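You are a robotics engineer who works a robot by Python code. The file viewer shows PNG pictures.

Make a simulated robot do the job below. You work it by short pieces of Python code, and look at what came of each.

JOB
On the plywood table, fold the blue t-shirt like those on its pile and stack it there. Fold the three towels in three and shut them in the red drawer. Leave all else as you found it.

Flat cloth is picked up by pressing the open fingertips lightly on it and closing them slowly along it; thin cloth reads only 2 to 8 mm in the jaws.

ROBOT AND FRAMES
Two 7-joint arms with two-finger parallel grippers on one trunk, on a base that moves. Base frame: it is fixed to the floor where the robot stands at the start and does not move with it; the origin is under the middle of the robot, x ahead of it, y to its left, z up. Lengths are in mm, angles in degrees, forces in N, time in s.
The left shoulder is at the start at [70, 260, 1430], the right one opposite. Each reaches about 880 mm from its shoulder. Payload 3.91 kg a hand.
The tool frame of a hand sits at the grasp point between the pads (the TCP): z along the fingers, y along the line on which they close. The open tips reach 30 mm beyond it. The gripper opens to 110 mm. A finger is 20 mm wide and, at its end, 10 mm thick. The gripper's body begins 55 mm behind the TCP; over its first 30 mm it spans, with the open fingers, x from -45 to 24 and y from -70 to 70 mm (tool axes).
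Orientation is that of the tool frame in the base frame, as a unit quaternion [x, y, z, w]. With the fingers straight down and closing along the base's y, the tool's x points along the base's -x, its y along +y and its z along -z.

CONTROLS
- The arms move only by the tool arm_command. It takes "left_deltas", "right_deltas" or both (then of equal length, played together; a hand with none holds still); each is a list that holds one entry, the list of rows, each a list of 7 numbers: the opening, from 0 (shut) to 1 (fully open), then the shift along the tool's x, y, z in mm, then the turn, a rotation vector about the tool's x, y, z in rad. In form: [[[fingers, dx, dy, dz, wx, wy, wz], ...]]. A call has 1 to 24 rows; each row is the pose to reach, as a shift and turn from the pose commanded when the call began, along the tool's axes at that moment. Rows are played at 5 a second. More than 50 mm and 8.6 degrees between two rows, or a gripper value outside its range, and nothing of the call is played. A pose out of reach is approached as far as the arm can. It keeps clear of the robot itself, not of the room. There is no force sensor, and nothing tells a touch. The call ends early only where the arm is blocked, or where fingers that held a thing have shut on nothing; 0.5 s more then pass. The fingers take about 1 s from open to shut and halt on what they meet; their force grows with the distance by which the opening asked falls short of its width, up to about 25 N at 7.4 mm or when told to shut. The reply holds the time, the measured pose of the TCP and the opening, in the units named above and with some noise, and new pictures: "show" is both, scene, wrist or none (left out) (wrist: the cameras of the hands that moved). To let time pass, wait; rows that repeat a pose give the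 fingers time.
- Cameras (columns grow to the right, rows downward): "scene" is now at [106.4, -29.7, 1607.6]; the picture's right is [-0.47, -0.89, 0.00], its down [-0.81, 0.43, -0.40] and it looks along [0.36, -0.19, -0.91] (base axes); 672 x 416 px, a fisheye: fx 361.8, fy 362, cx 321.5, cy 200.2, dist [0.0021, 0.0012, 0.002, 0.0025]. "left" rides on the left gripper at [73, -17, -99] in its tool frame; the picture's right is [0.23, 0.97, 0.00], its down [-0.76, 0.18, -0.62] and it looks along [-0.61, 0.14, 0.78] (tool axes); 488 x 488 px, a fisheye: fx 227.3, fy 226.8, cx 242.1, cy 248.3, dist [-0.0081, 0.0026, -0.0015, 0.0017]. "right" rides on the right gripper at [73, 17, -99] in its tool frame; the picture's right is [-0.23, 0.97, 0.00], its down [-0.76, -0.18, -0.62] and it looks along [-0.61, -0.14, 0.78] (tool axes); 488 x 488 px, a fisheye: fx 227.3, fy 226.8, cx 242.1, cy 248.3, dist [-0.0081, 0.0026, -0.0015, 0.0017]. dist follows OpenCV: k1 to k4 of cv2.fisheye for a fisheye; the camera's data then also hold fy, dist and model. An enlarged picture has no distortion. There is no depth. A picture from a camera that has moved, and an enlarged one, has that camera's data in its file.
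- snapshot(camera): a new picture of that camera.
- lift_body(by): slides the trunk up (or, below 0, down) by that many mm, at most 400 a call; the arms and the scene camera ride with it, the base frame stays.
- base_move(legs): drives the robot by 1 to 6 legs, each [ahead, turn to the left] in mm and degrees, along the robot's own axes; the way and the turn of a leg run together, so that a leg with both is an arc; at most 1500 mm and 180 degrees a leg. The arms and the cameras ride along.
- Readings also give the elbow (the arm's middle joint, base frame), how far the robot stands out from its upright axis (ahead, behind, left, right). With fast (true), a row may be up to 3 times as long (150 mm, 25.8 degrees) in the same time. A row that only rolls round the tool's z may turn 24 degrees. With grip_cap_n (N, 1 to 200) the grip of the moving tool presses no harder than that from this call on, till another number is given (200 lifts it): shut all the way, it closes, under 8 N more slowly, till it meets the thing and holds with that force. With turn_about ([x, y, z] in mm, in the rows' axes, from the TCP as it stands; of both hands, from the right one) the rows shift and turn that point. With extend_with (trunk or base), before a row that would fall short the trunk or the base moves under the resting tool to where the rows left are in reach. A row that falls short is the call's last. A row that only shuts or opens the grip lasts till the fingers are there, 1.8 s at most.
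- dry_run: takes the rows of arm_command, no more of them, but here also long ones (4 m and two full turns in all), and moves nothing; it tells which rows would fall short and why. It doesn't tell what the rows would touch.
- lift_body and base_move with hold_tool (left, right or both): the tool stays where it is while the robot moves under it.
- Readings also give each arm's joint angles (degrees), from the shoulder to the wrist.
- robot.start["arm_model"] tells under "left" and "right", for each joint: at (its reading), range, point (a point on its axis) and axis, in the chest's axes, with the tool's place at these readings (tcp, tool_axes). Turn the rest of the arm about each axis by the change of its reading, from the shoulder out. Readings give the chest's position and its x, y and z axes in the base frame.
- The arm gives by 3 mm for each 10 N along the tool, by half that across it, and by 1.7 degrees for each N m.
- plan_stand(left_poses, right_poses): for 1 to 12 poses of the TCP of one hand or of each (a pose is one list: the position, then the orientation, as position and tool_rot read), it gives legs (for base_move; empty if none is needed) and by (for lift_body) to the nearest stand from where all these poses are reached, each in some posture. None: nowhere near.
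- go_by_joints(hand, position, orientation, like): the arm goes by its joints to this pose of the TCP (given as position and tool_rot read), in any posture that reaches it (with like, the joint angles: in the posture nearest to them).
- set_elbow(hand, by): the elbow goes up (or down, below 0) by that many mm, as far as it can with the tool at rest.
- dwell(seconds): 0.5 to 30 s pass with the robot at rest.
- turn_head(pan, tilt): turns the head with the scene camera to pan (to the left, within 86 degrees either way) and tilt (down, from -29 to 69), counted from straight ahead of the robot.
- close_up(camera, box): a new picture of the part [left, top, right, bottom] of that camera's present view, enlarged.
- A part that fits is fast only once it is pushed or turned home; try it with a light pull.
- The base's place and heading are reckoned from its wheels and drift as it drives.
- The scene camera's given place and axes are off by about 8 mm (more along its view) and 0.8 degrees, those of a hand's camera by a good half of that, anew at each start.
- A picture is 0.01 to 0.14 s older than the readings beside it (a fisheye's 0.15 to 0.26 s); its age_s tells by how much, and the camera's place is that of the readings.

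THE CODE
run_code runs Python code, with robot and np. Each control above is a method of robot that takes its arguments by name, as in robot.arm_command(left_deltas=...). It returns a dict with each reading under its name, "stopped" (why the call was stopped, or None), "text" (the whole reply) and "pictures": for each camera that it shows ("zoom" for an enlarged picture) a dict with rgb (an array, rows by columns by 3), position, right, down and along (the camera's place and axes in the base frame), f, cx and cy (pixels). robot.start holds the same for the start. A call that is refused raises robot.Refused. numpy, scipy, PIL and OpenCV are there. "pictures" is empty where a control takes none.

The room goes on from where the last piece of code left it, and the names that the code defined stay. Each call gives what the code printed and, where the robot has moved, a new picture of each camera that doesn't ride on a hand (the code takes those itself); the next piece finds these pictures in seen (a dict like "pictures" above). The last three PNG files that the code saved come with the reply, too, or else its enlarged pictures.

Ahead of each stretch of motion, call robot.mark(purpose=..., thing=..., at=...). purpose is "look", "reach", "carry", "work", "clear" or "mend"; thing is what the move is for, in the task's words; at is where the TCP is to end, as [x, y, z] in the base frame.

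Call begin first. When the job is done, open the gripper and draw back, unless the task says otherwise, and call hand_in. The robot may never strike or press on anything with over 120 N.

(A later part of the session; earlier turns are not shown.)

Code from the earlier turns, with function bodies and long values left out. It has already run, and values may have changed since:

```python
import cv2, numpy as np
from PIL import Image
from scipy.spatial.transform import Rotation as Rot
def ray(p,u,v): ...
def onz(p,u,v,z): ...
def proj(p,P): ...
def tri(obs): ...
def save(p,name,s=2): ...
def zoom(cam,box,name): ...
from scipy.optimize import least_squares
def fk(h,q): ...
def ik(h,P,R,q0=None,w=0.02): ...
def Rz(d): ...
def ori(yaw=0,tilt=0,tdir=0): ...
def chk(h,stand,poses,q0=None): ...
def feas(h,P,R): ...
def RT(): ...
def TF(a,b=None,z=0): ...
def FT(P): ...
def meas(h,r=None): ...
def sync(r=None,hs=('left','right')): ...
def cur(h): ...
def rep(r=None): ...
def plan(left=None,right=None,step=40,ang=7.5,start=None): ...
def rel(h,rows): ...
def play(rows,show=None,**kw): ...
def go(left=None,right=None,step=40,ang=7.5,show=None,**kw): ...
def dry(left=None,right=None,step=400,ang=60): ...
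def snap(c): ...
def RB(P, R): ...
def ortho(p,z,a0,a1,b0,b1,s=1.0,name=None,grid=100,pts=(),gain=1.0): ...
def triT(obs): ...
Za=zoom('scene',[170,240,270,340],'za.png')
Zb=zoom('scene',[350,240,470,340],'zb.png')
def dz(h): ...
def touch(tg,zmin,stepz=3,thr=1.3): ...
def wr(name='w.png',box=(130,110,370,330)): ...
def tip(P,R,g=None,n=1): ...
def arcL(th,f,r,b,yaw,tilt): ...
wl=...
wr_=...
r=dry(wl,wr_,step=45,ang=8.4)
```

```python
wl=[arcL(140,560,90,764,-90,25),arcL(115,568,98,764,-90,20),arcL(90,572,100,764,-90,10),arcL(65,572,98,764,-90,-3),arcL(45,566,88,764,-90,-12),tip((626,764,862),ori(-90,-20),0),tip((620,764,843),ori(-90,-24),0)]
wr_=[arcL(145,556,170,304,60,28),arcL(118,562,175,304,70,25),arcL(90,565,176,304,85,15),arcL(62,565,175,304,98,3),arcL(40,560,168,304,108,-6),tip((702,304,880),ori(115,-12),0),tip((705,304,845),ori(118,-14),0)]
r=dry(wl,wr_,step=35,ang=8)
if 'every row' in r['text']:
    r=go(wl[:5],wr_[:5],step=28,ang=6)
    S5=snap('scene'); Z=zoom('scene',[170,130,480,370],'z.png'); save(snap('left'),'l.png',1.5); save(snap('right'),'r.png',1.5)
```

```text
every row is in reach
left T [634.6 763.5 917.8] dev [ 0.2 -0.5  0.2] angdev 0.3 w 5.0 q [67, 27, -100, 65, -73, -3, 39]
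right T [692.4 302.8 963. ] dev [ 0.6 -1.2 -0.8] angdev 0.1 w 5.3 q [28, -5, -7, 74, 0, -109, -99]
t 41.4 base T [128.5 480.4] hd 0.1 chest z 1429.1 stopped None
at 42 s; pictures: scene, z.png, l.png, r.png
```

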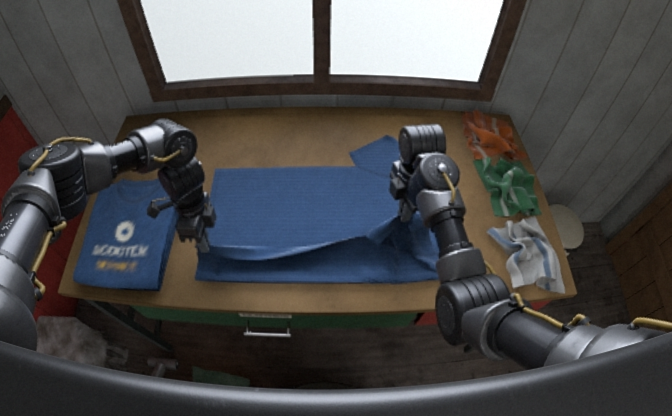

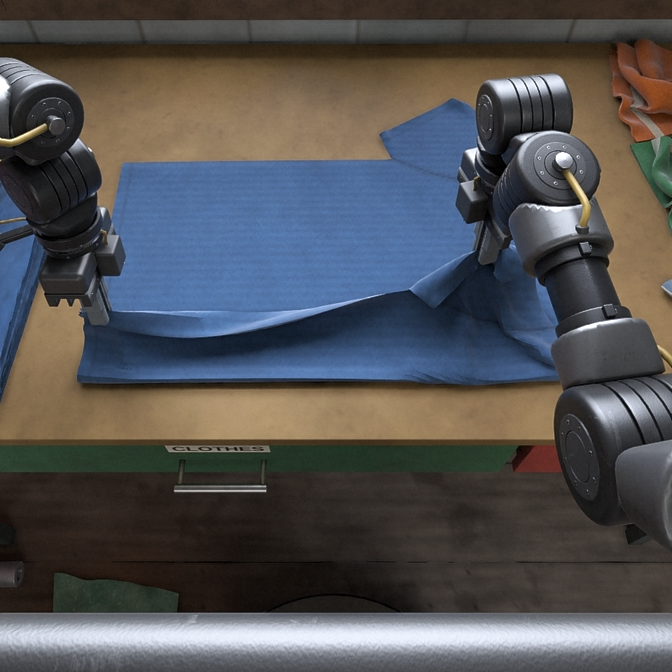

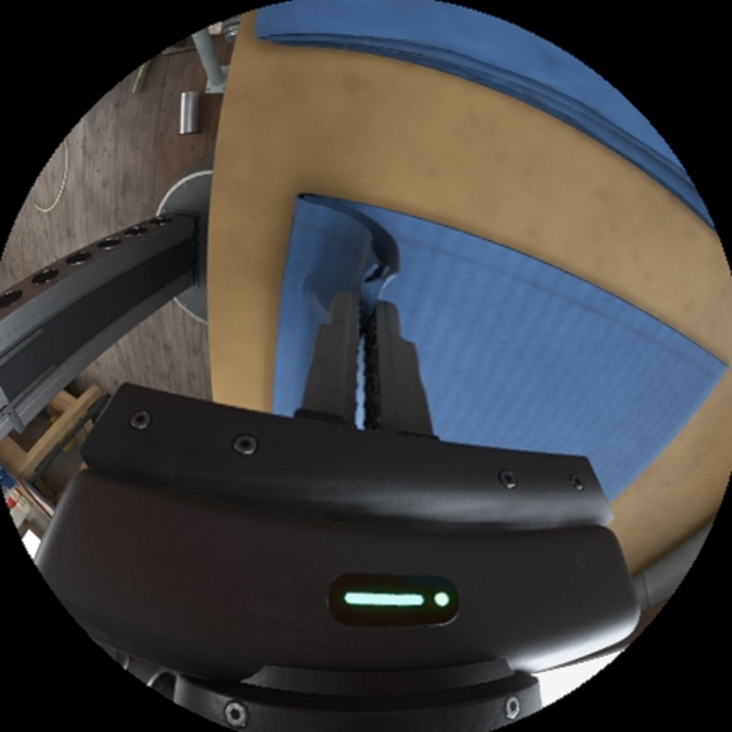

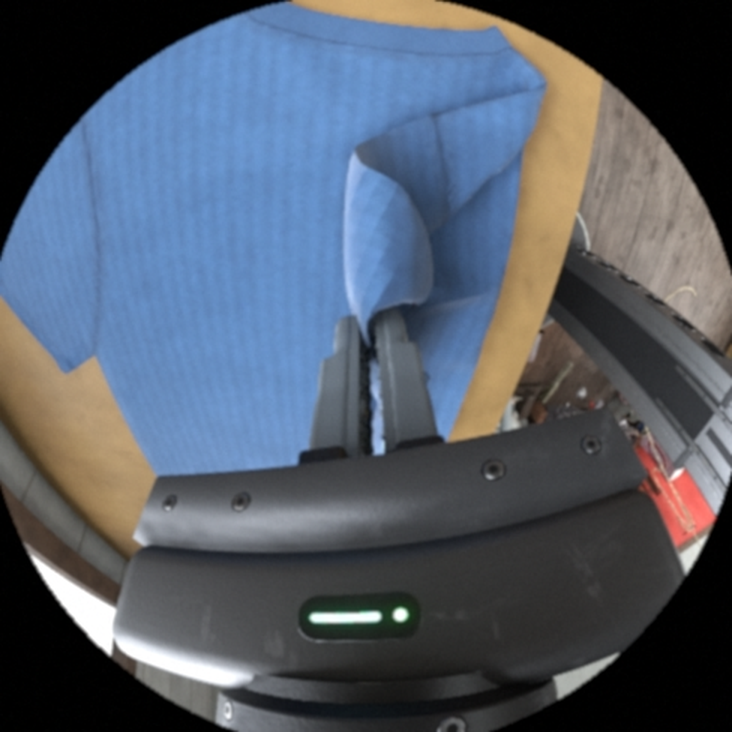

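```python
ortho(Z,826,450,1150,50,900,1.4,'o.png',grid=50,gain=1.3)
L=snap('left'); R=snap('right')
ortho(L,826,480,1000,600,900,1.6,'ol.png',grid=50); ortho(R,826,480,1100,50,450,1.4,'or.png',grid=50)
```

```text
at 42 s; pictures: o.png, ol.png, or.png
```

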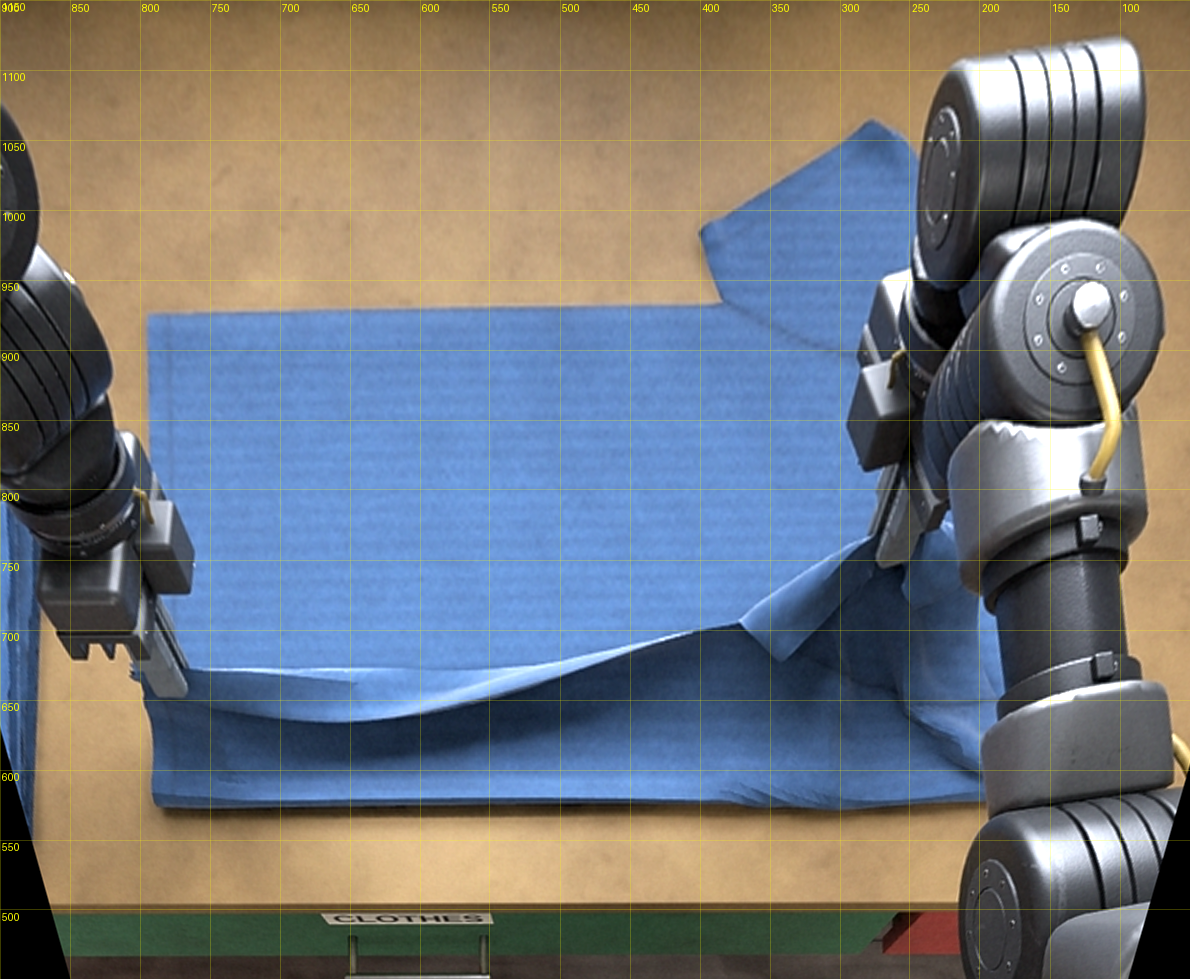

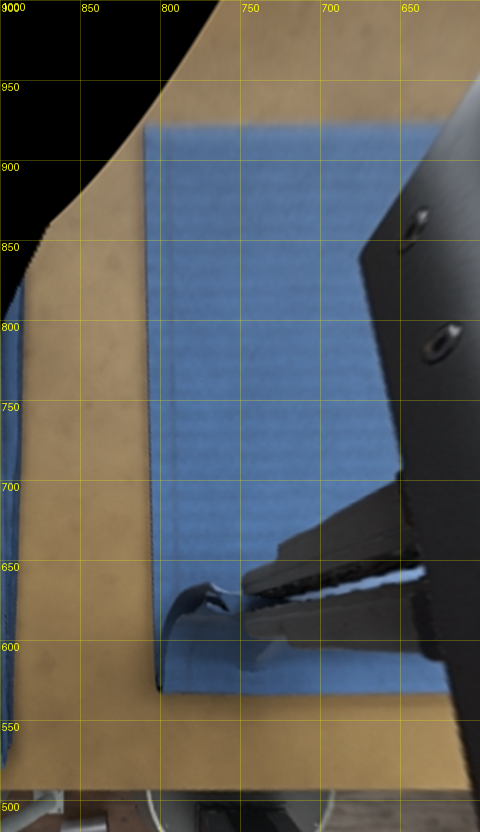

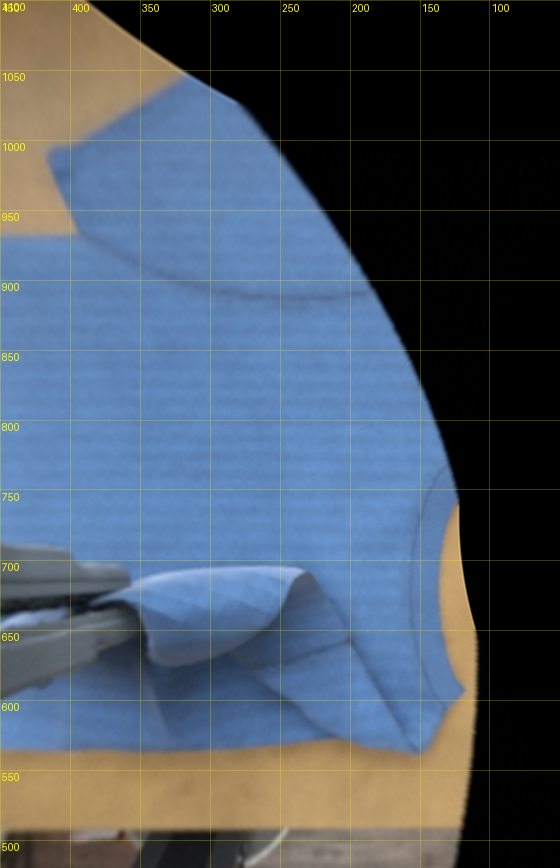

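```python
wl=[tip((572,764,922),ori(-90,-6),0),tip((535,764,897),ori(-90,0),0)]
wr_=[tip((570,304,1002),ori(92,15),0),tip((535,304,982),ori(88,18),0)]
r=dry(wl,wr_,step=28,ang=6)
if 'every row' in r['text']:
    robot.mark(purpose='mend',thing='blue t-shirt',at=TF(535,764,927).tolist())
    r=go(wl,wr_,step=25,ang=6)
    Z=zoom('scene',[170,130,480,370],'z.png')
    ortho(Z,826,450,1150,50,900,1.4,'o.png',grid=50,gain=1.3)
    L=snap('left'); R=snap('right')
    Image.fromarray(np.hstack([L['rgb'],R['rgb']])).resize((1464,732),Image.LANCZOS).save('w.png')
```

```text
every row is in reach
left T [534.6 764.2 927.8] dev [-0.4  0.2  0.8] angdev 0.3 w 5.0 q [63, 41, -102, 104, -66, -26, 59]
right T [ 526.7  303.8 1010.2] dev [ 1.  -0.2 -0.3] angdev 0.4 w 5.0 q [-1, 8, -23, 127, 0, -106, -64]
t 44.5 base T [128.5 480.5] hd 0.1 chest z 1429.6 stopped None
at 45 s; pictures: scene, z.png, o.png, w.png
```

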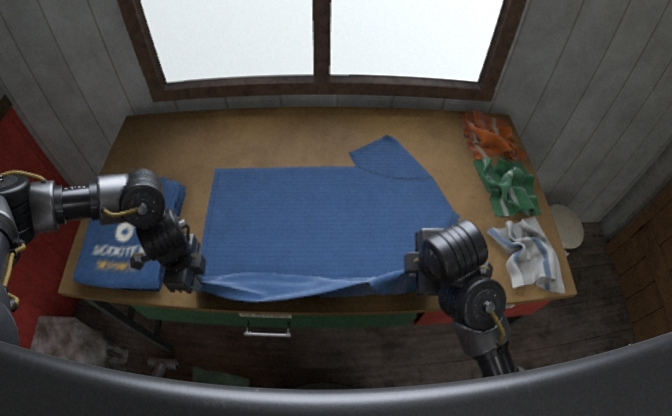

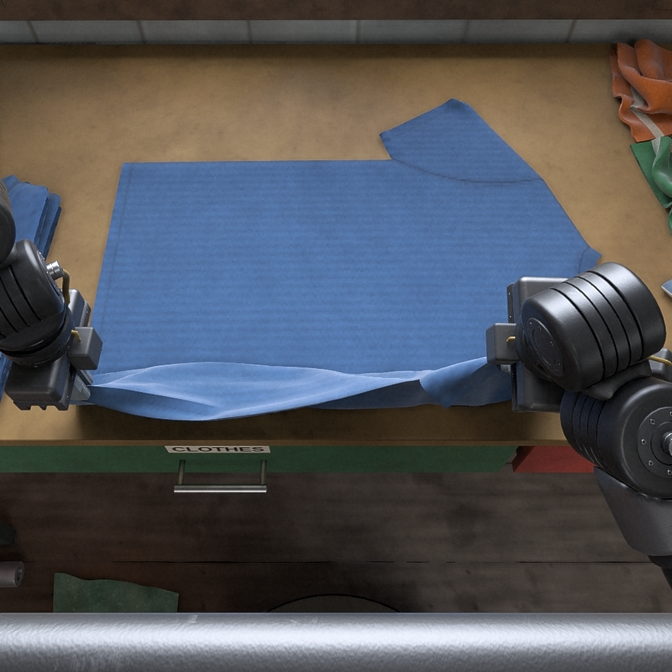

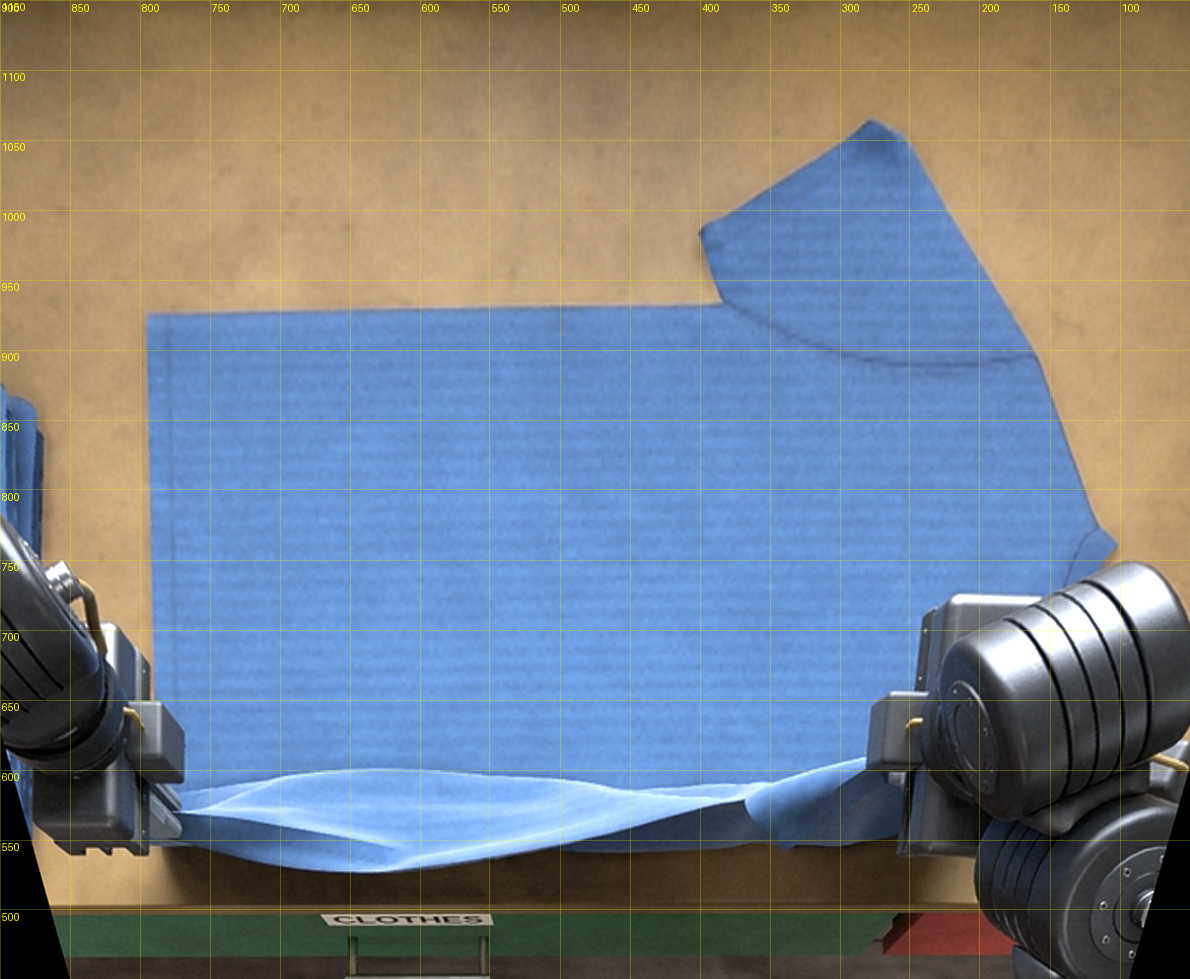

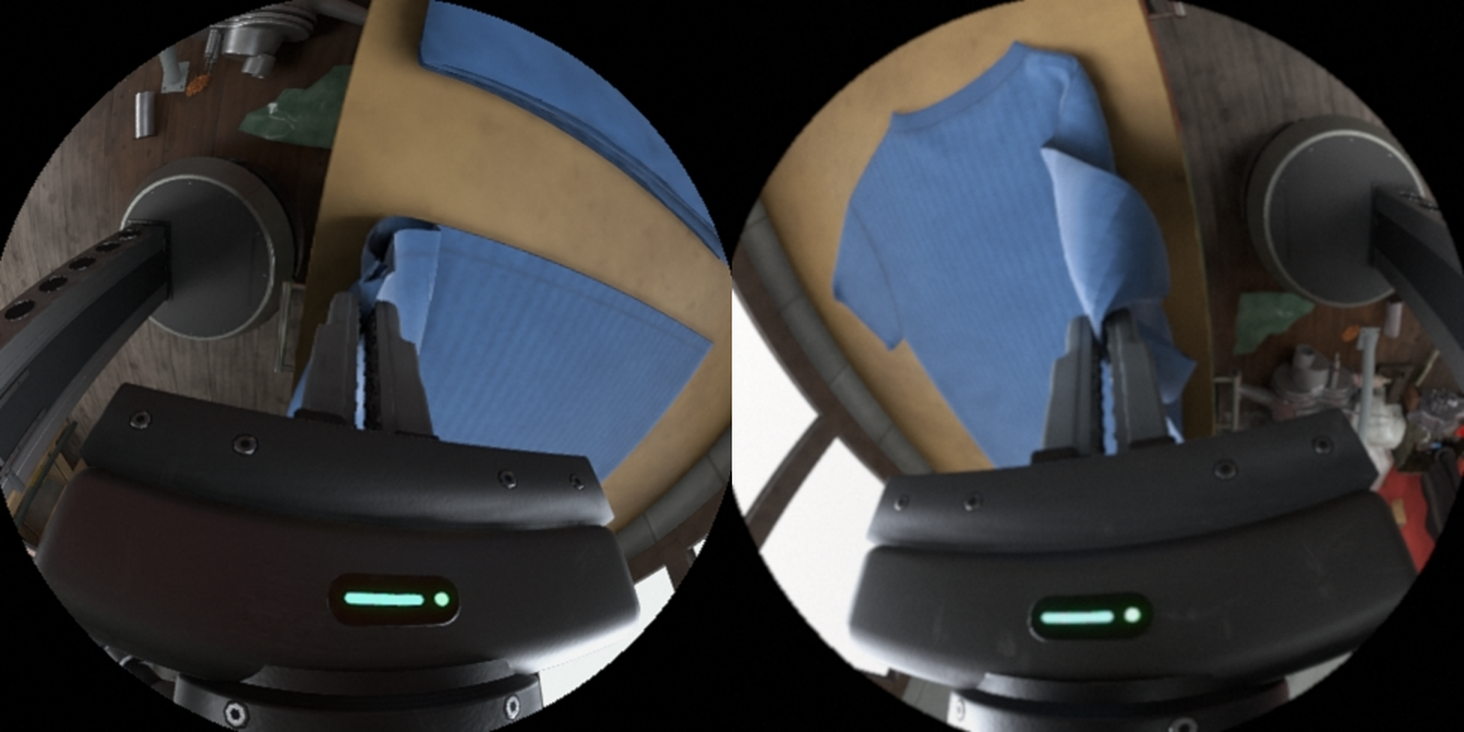

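```python
wl=[tip((575,764,874),ori(-90,-12),0),tip((620,764,842),ori(-90,-24),0)]
wr_=[tip((618,304,915),ori(103,3),0),tip((700,304,847),ori(118,-12),0)]
def look(box=(170,130,480,370),rng=(450,1150,50,900),z=826,s=1.4,hands=True):
    global Z,L,R
    Z=robot.close_up(camera='scene',box=list(box))['pictures']['zoom']
    Image.fromarray(Z['rgb']).resize((1008,1008),Image.LANCZOS).save('z.png')
    ortho(Z,z,*rng,s,'o.png',grid=50,gain=1.3)
    if hands:
        L=snap('left'); R=snap('right')
        Image.fromarray(np.hstack([L['rgb'],R['rgb']])).resize((1464,732),Image.LANCZOS).save('w.png')
r=dry(wl,wr_,step=28,ang=6)
if 'every row' in r['text']:
    robot.mark(purpose='work',thing='blue t-shirt',at=TF(632,764,869).tolist())
    r=go(wl,wr_,step=25,ang=6); look()
```

```text
every row is in reach
left T [632.6 763.5 869.5] dev [ 0.4 -0.5  0.1] angdev 0.2 w 5.0 q [63, 4, -128, 21, -72, 34, 23]
right T [706.5 302.8 875.9] dev [ 0.3 -1.2 -0.4] angdev 0.3 w 5.0 q [36, -5, -4, 43, -6, -92, -105]
t 48.3 base T [128.5 480.5] hd 0.1 chest z 1429.0 stopped None
at 49 s; pictures: scene, z.png, o.png, w.png
```

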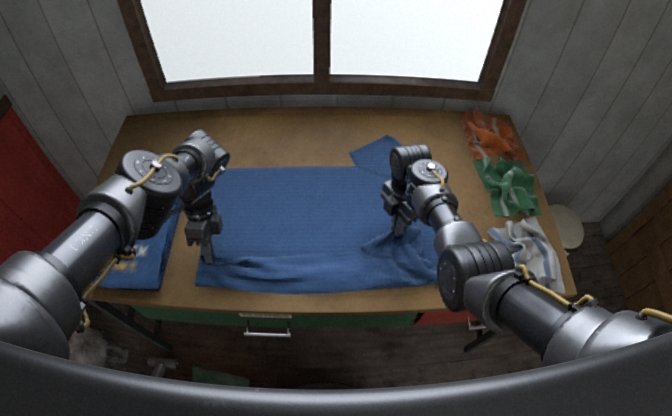

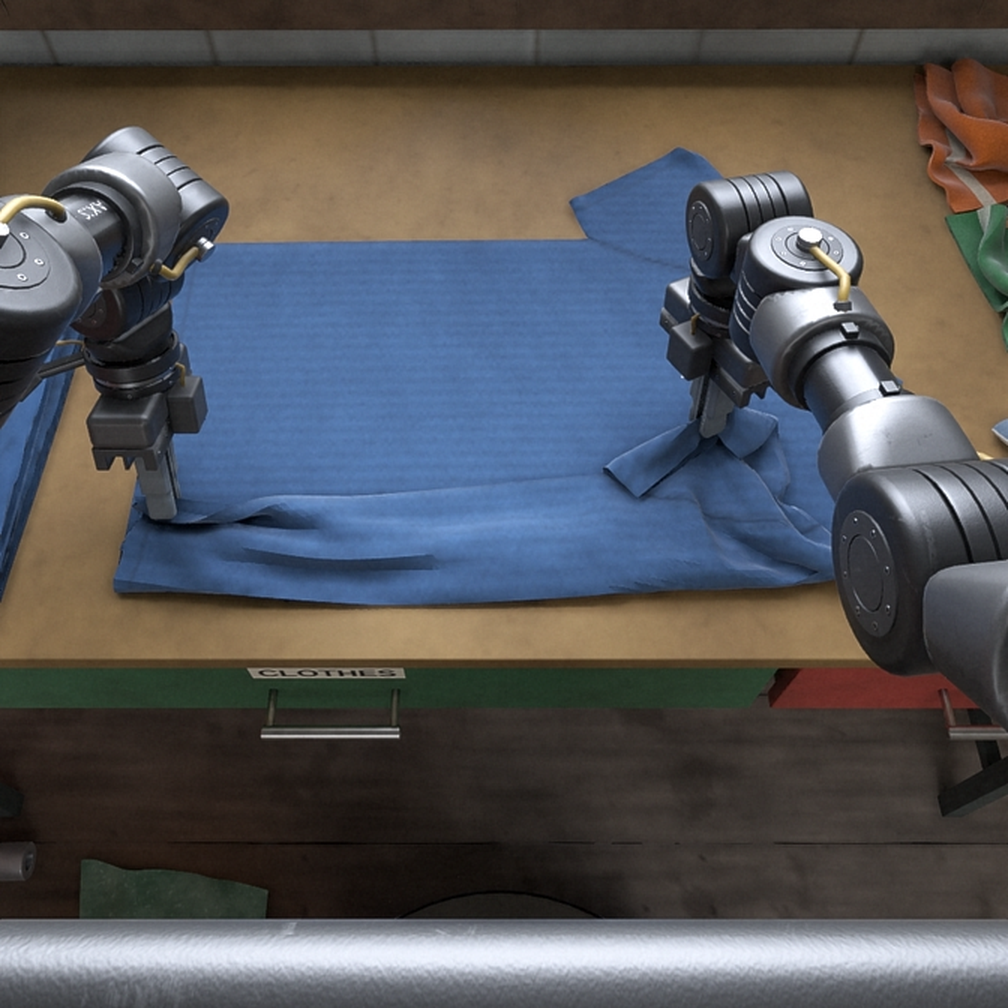

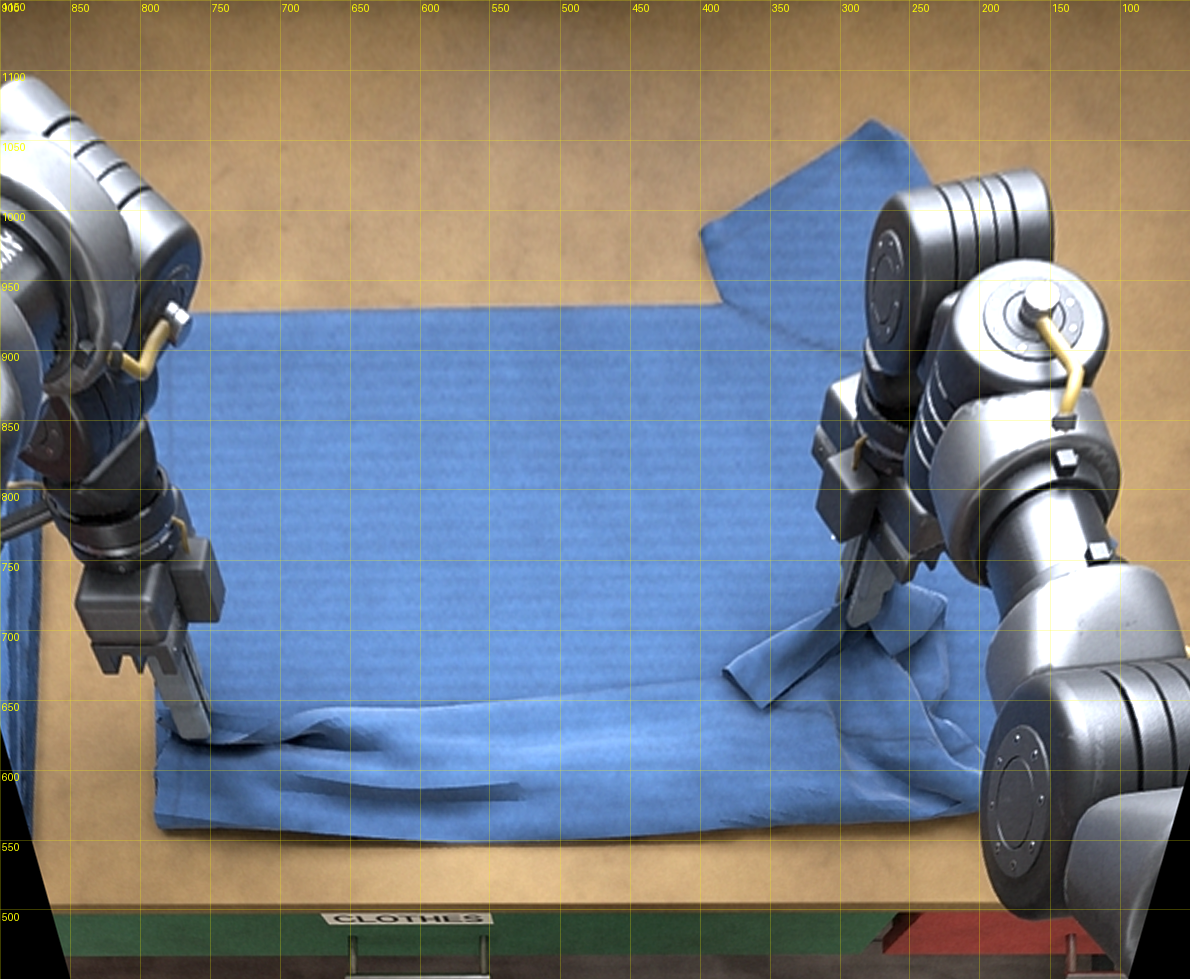

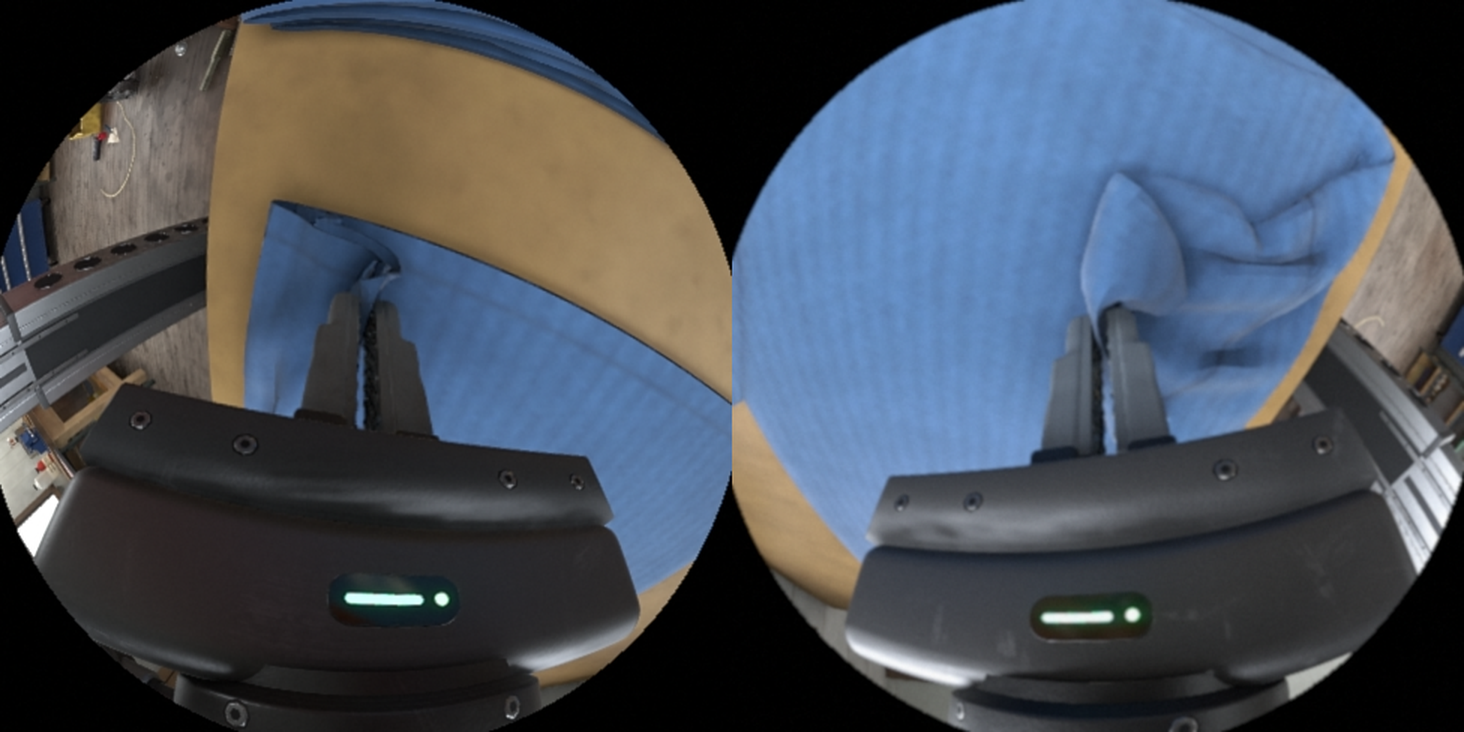

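```python
g=0.38
wl=[tip((638,764,840),ori(-90,-16),g,4),tip((690,764,846),ori(-90,0),g),tip((720,768,900),ori(-90,12),g)]
wr_=[tip((716,312,843),ori(118,-6),g,4),tip((775,325,850),ori(118,12),g),tip((790,325,905),ori(118,20),g)]
r=dry(wl,wr_,step=28,ang=6)
if 'every row' in r['text']:
    robot.mark(purpose='clear',thing='blue t-shirt',at=TF(714,768,929).tolist())
    r=go(wl,wr_,step=25,ang=6); look()
```

```text
every row is in reach
left T [713.7 767.3 929.4] dev [-0.  -0.7  0.1] angdev 0.3 w 42.0 q [68, 32, -101, 73, -54, -19, 38]
right T [779.7 324.1 933.4] dev [ 0.  -0.9  0.2] angdev 0.3 w 41.5 q [30, -2, -16, 66, 0, -76, -102]
t 51.5 base T [128.5 480.5] hd 0.1 chest z 1429.3 stopped None
at 52 s; pictures: scene, z.png, o.png, w.png
```

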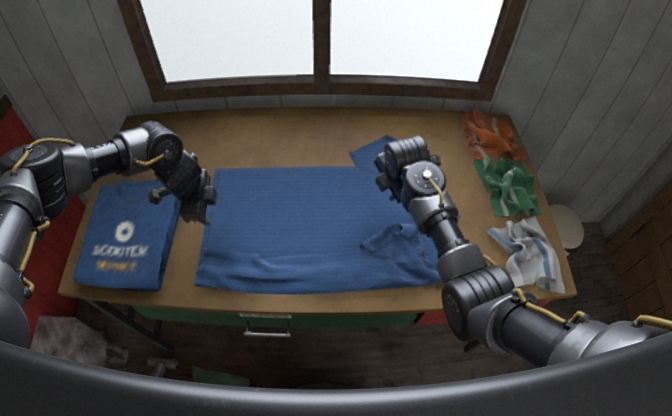

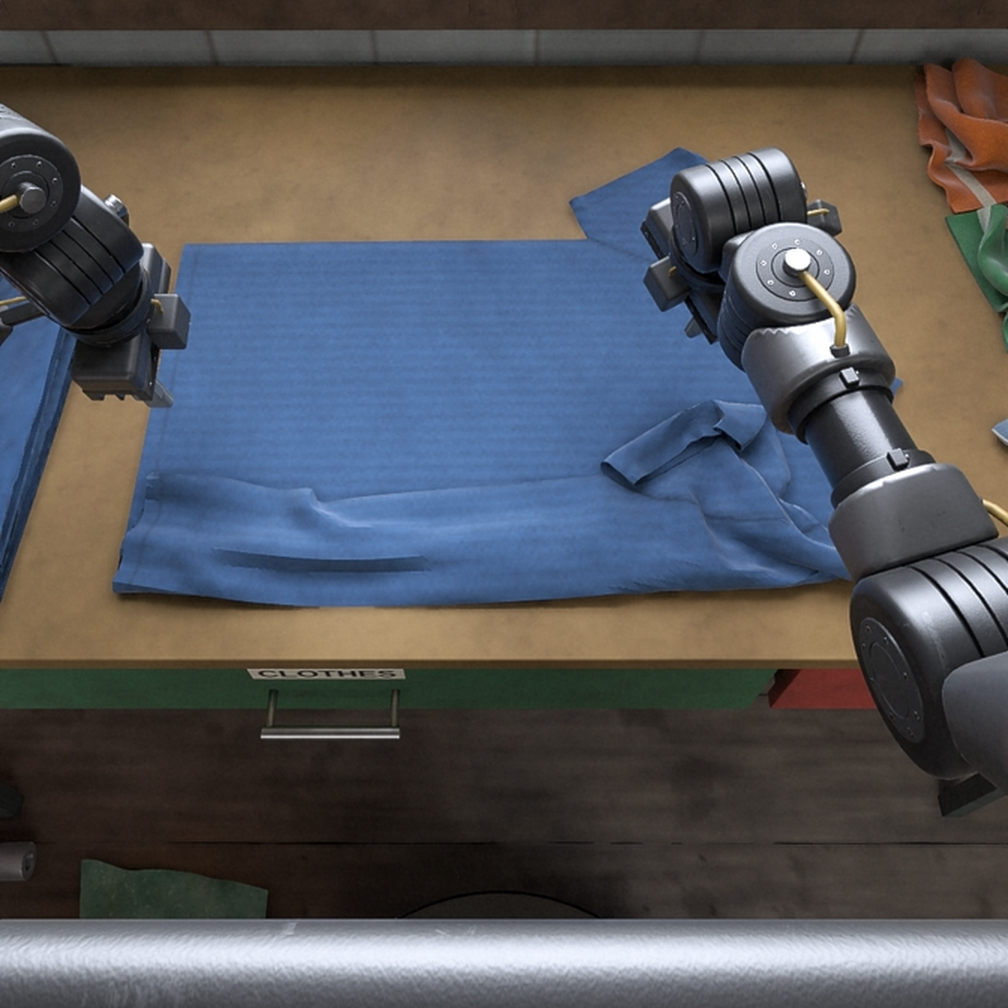

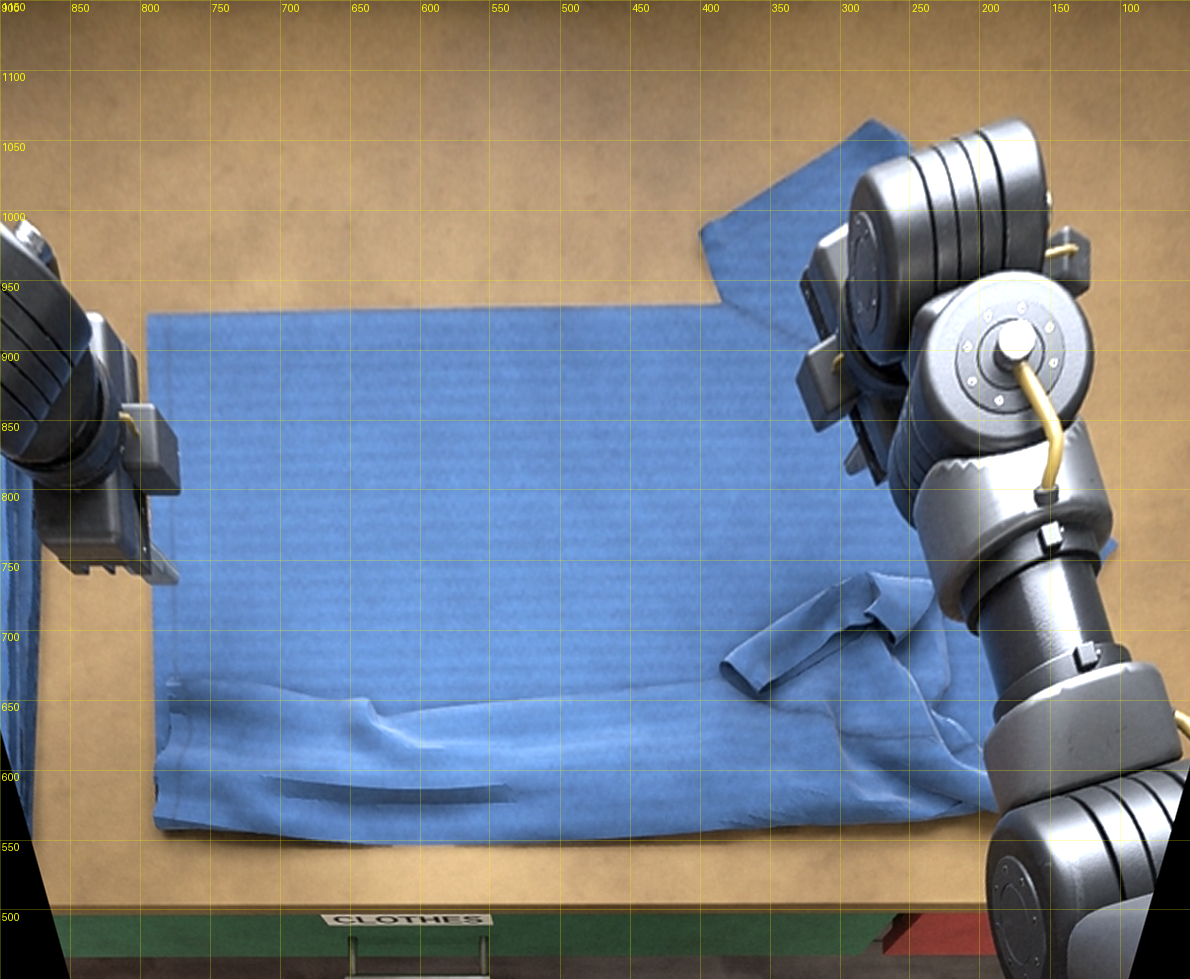

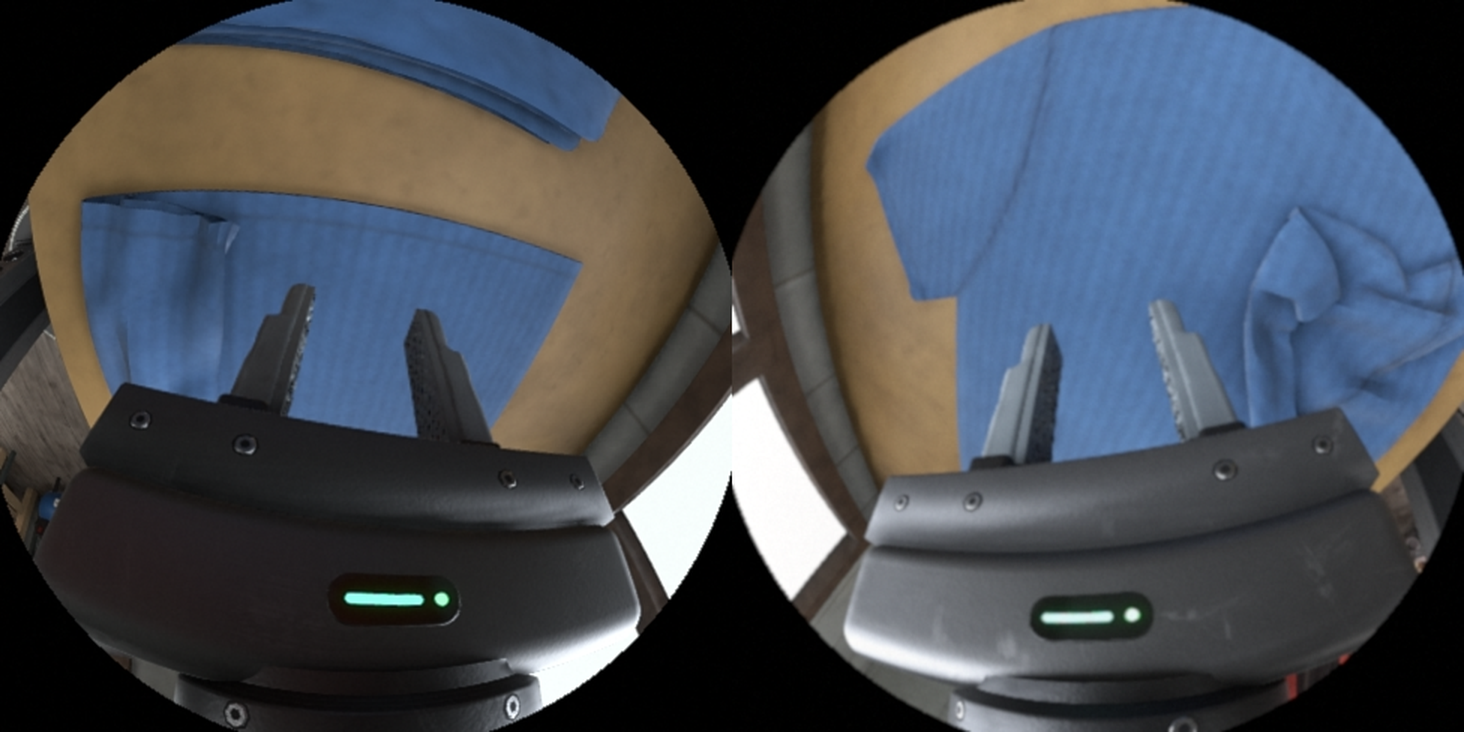

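```python
ortho(R,828,520,1100,60,460,1.7,'or.png',grid=50,gain=1.2)
z1=zoom('right',[300,60,488,300],'zr.png')
z2=zoom('scene',[350,200,450,300],'zs.png')
```

```text
at 52 s; pictures: or.png, zr.png, zs.png
```

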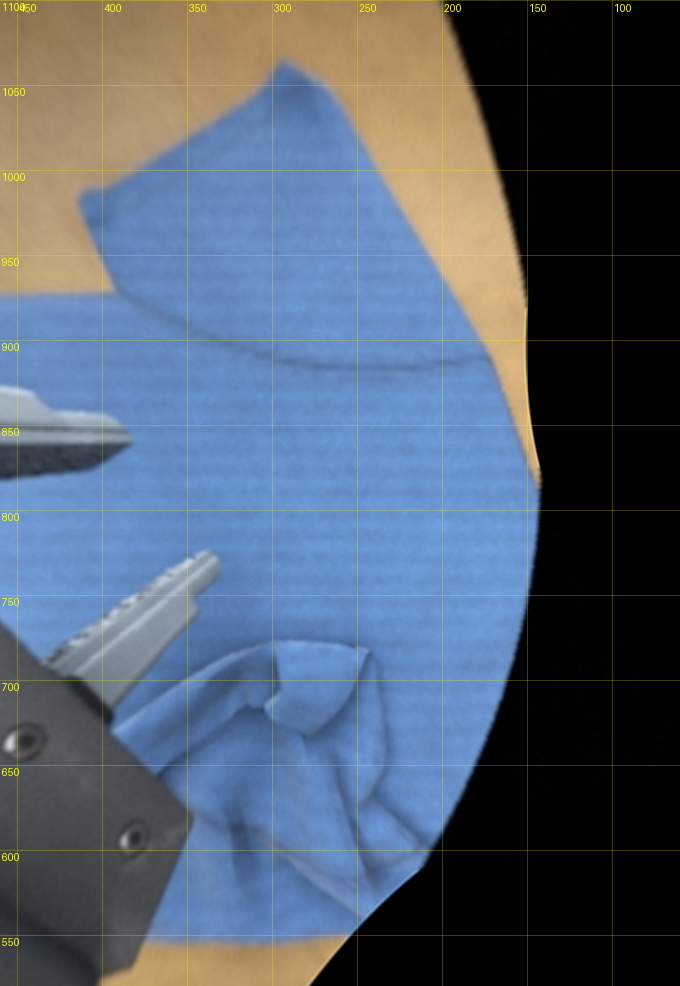

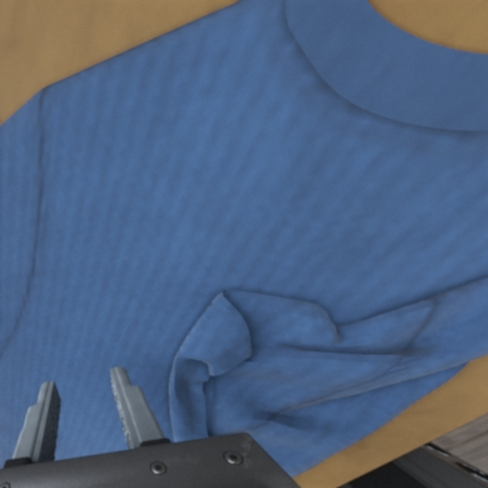

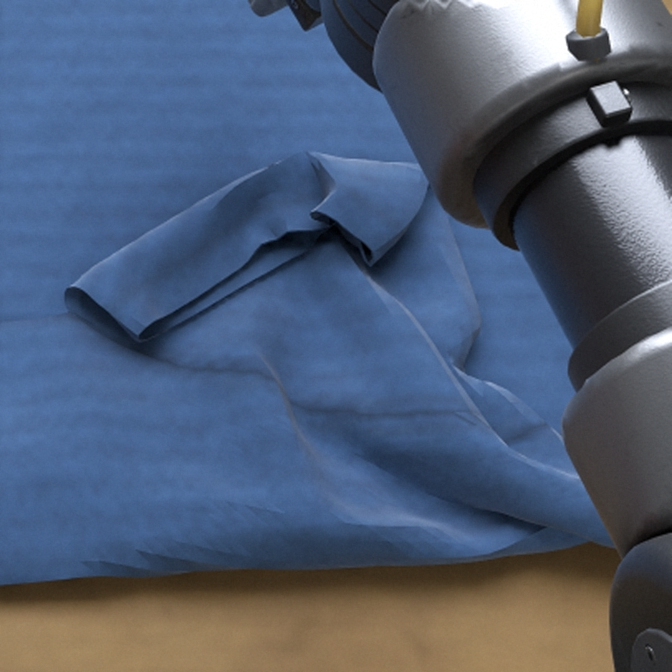

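```python
Pfh=onz(L,581/1.5,262/1.5,824); Pap=onz(R,(957-732)/1.5,298/1.5,825); print(FT(Pfh),FT(Pap))
cor=[(Za,228,290,TF(559.3,794.2,823)),(Zb,74,325,TF(546.6,395.2,828.6)),(Zb,538,133,TF(644,159.6,825.8)),(Zb,383,493,TF(476.2,260.9,806)),(Z,185/1.5,243/1.5,Pfh),(Z,587/1.5,239/1.5,Pap)]
def fixcam(p,x):
    M=np.array([p['right'],p['down'],p['along']]).T; q=dict(p)
    M2=M@Rot.from_rotvec(np.radians(x[:3])).as_matrix()
    q['right'],q['down'],q['along']=M2.T; q['position']=np.array(p['position'])+M@x[3:]; return q
def f(x):
    o=[]
    for p,u,v,P in cor:
        q=fixcam(p,x); d=ray(q,u,v); o+=list(np.cross(P-q['position'],d)/2.5)
    return np.r_[o,x[:3]/0.6,x[3:]/6]
s=least_squares(f,np.zeros(6)); XC=s.x; print(np.round(XC,2).tolist(),np.abs(s.fun[:-6]).max()*2.5, np.abs(f(np.zeros(6))).max()*2.5)
def sc(p): return fixcam(p,XC)
def look(box=(170,130,480,370),rng=(450,1150,50,900),z=826,s=1.4,hands=True):
    global Z,L,R
    Z=sc(robot.close_up(camera='scene',box=list(box))['pictures']['zoom'])
    Image.fromarray(Z['rgb']).resize((1008,1008),Image.LANCZOS).save('z.png')
    ortho(Z,z,*rng,s,'o.png',grid=50,gain=1.3)
    if hands:
        L=snap('left'); R=snap('right')
        Image.fromarray(np.hstack([L['rgb'],R['rgb']])).resize((1464,732),Image.LANCZOS).save('w.png')
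robot.mark(purpose='reach',thing='blue t-shirt',at=TF(905,775,852).tolist())
r=robot.base_move(legs=[[265,0]]); sync(r); rep()
look(box=(130,130,520,416))
```

```text
[921.  810.7 824. ] [929.6 395.2 825. ]
[-0.19, -0.53, 0.09, -4.84, 0.14, -1.81] 2.4230583775591867 14.079935736473317
left T [964.1 775.4 930.7] dev [0. 0. 0.] angdev 0.0 w 42.0 q [68, 32, -101, 73, -54, -19, 38]
right T [1034.5  333.2  934.7] dev [0. 0. 0.] angdev 0.0 w 41.5 q [30, -2, -16, 66, 0, -76, -102]
t 53.5 base T [384.8 483.6] hd 0.5 chest z 1429.4 stopped None
at 54 s; pictures: scene, z.png, o.png, w.png
```

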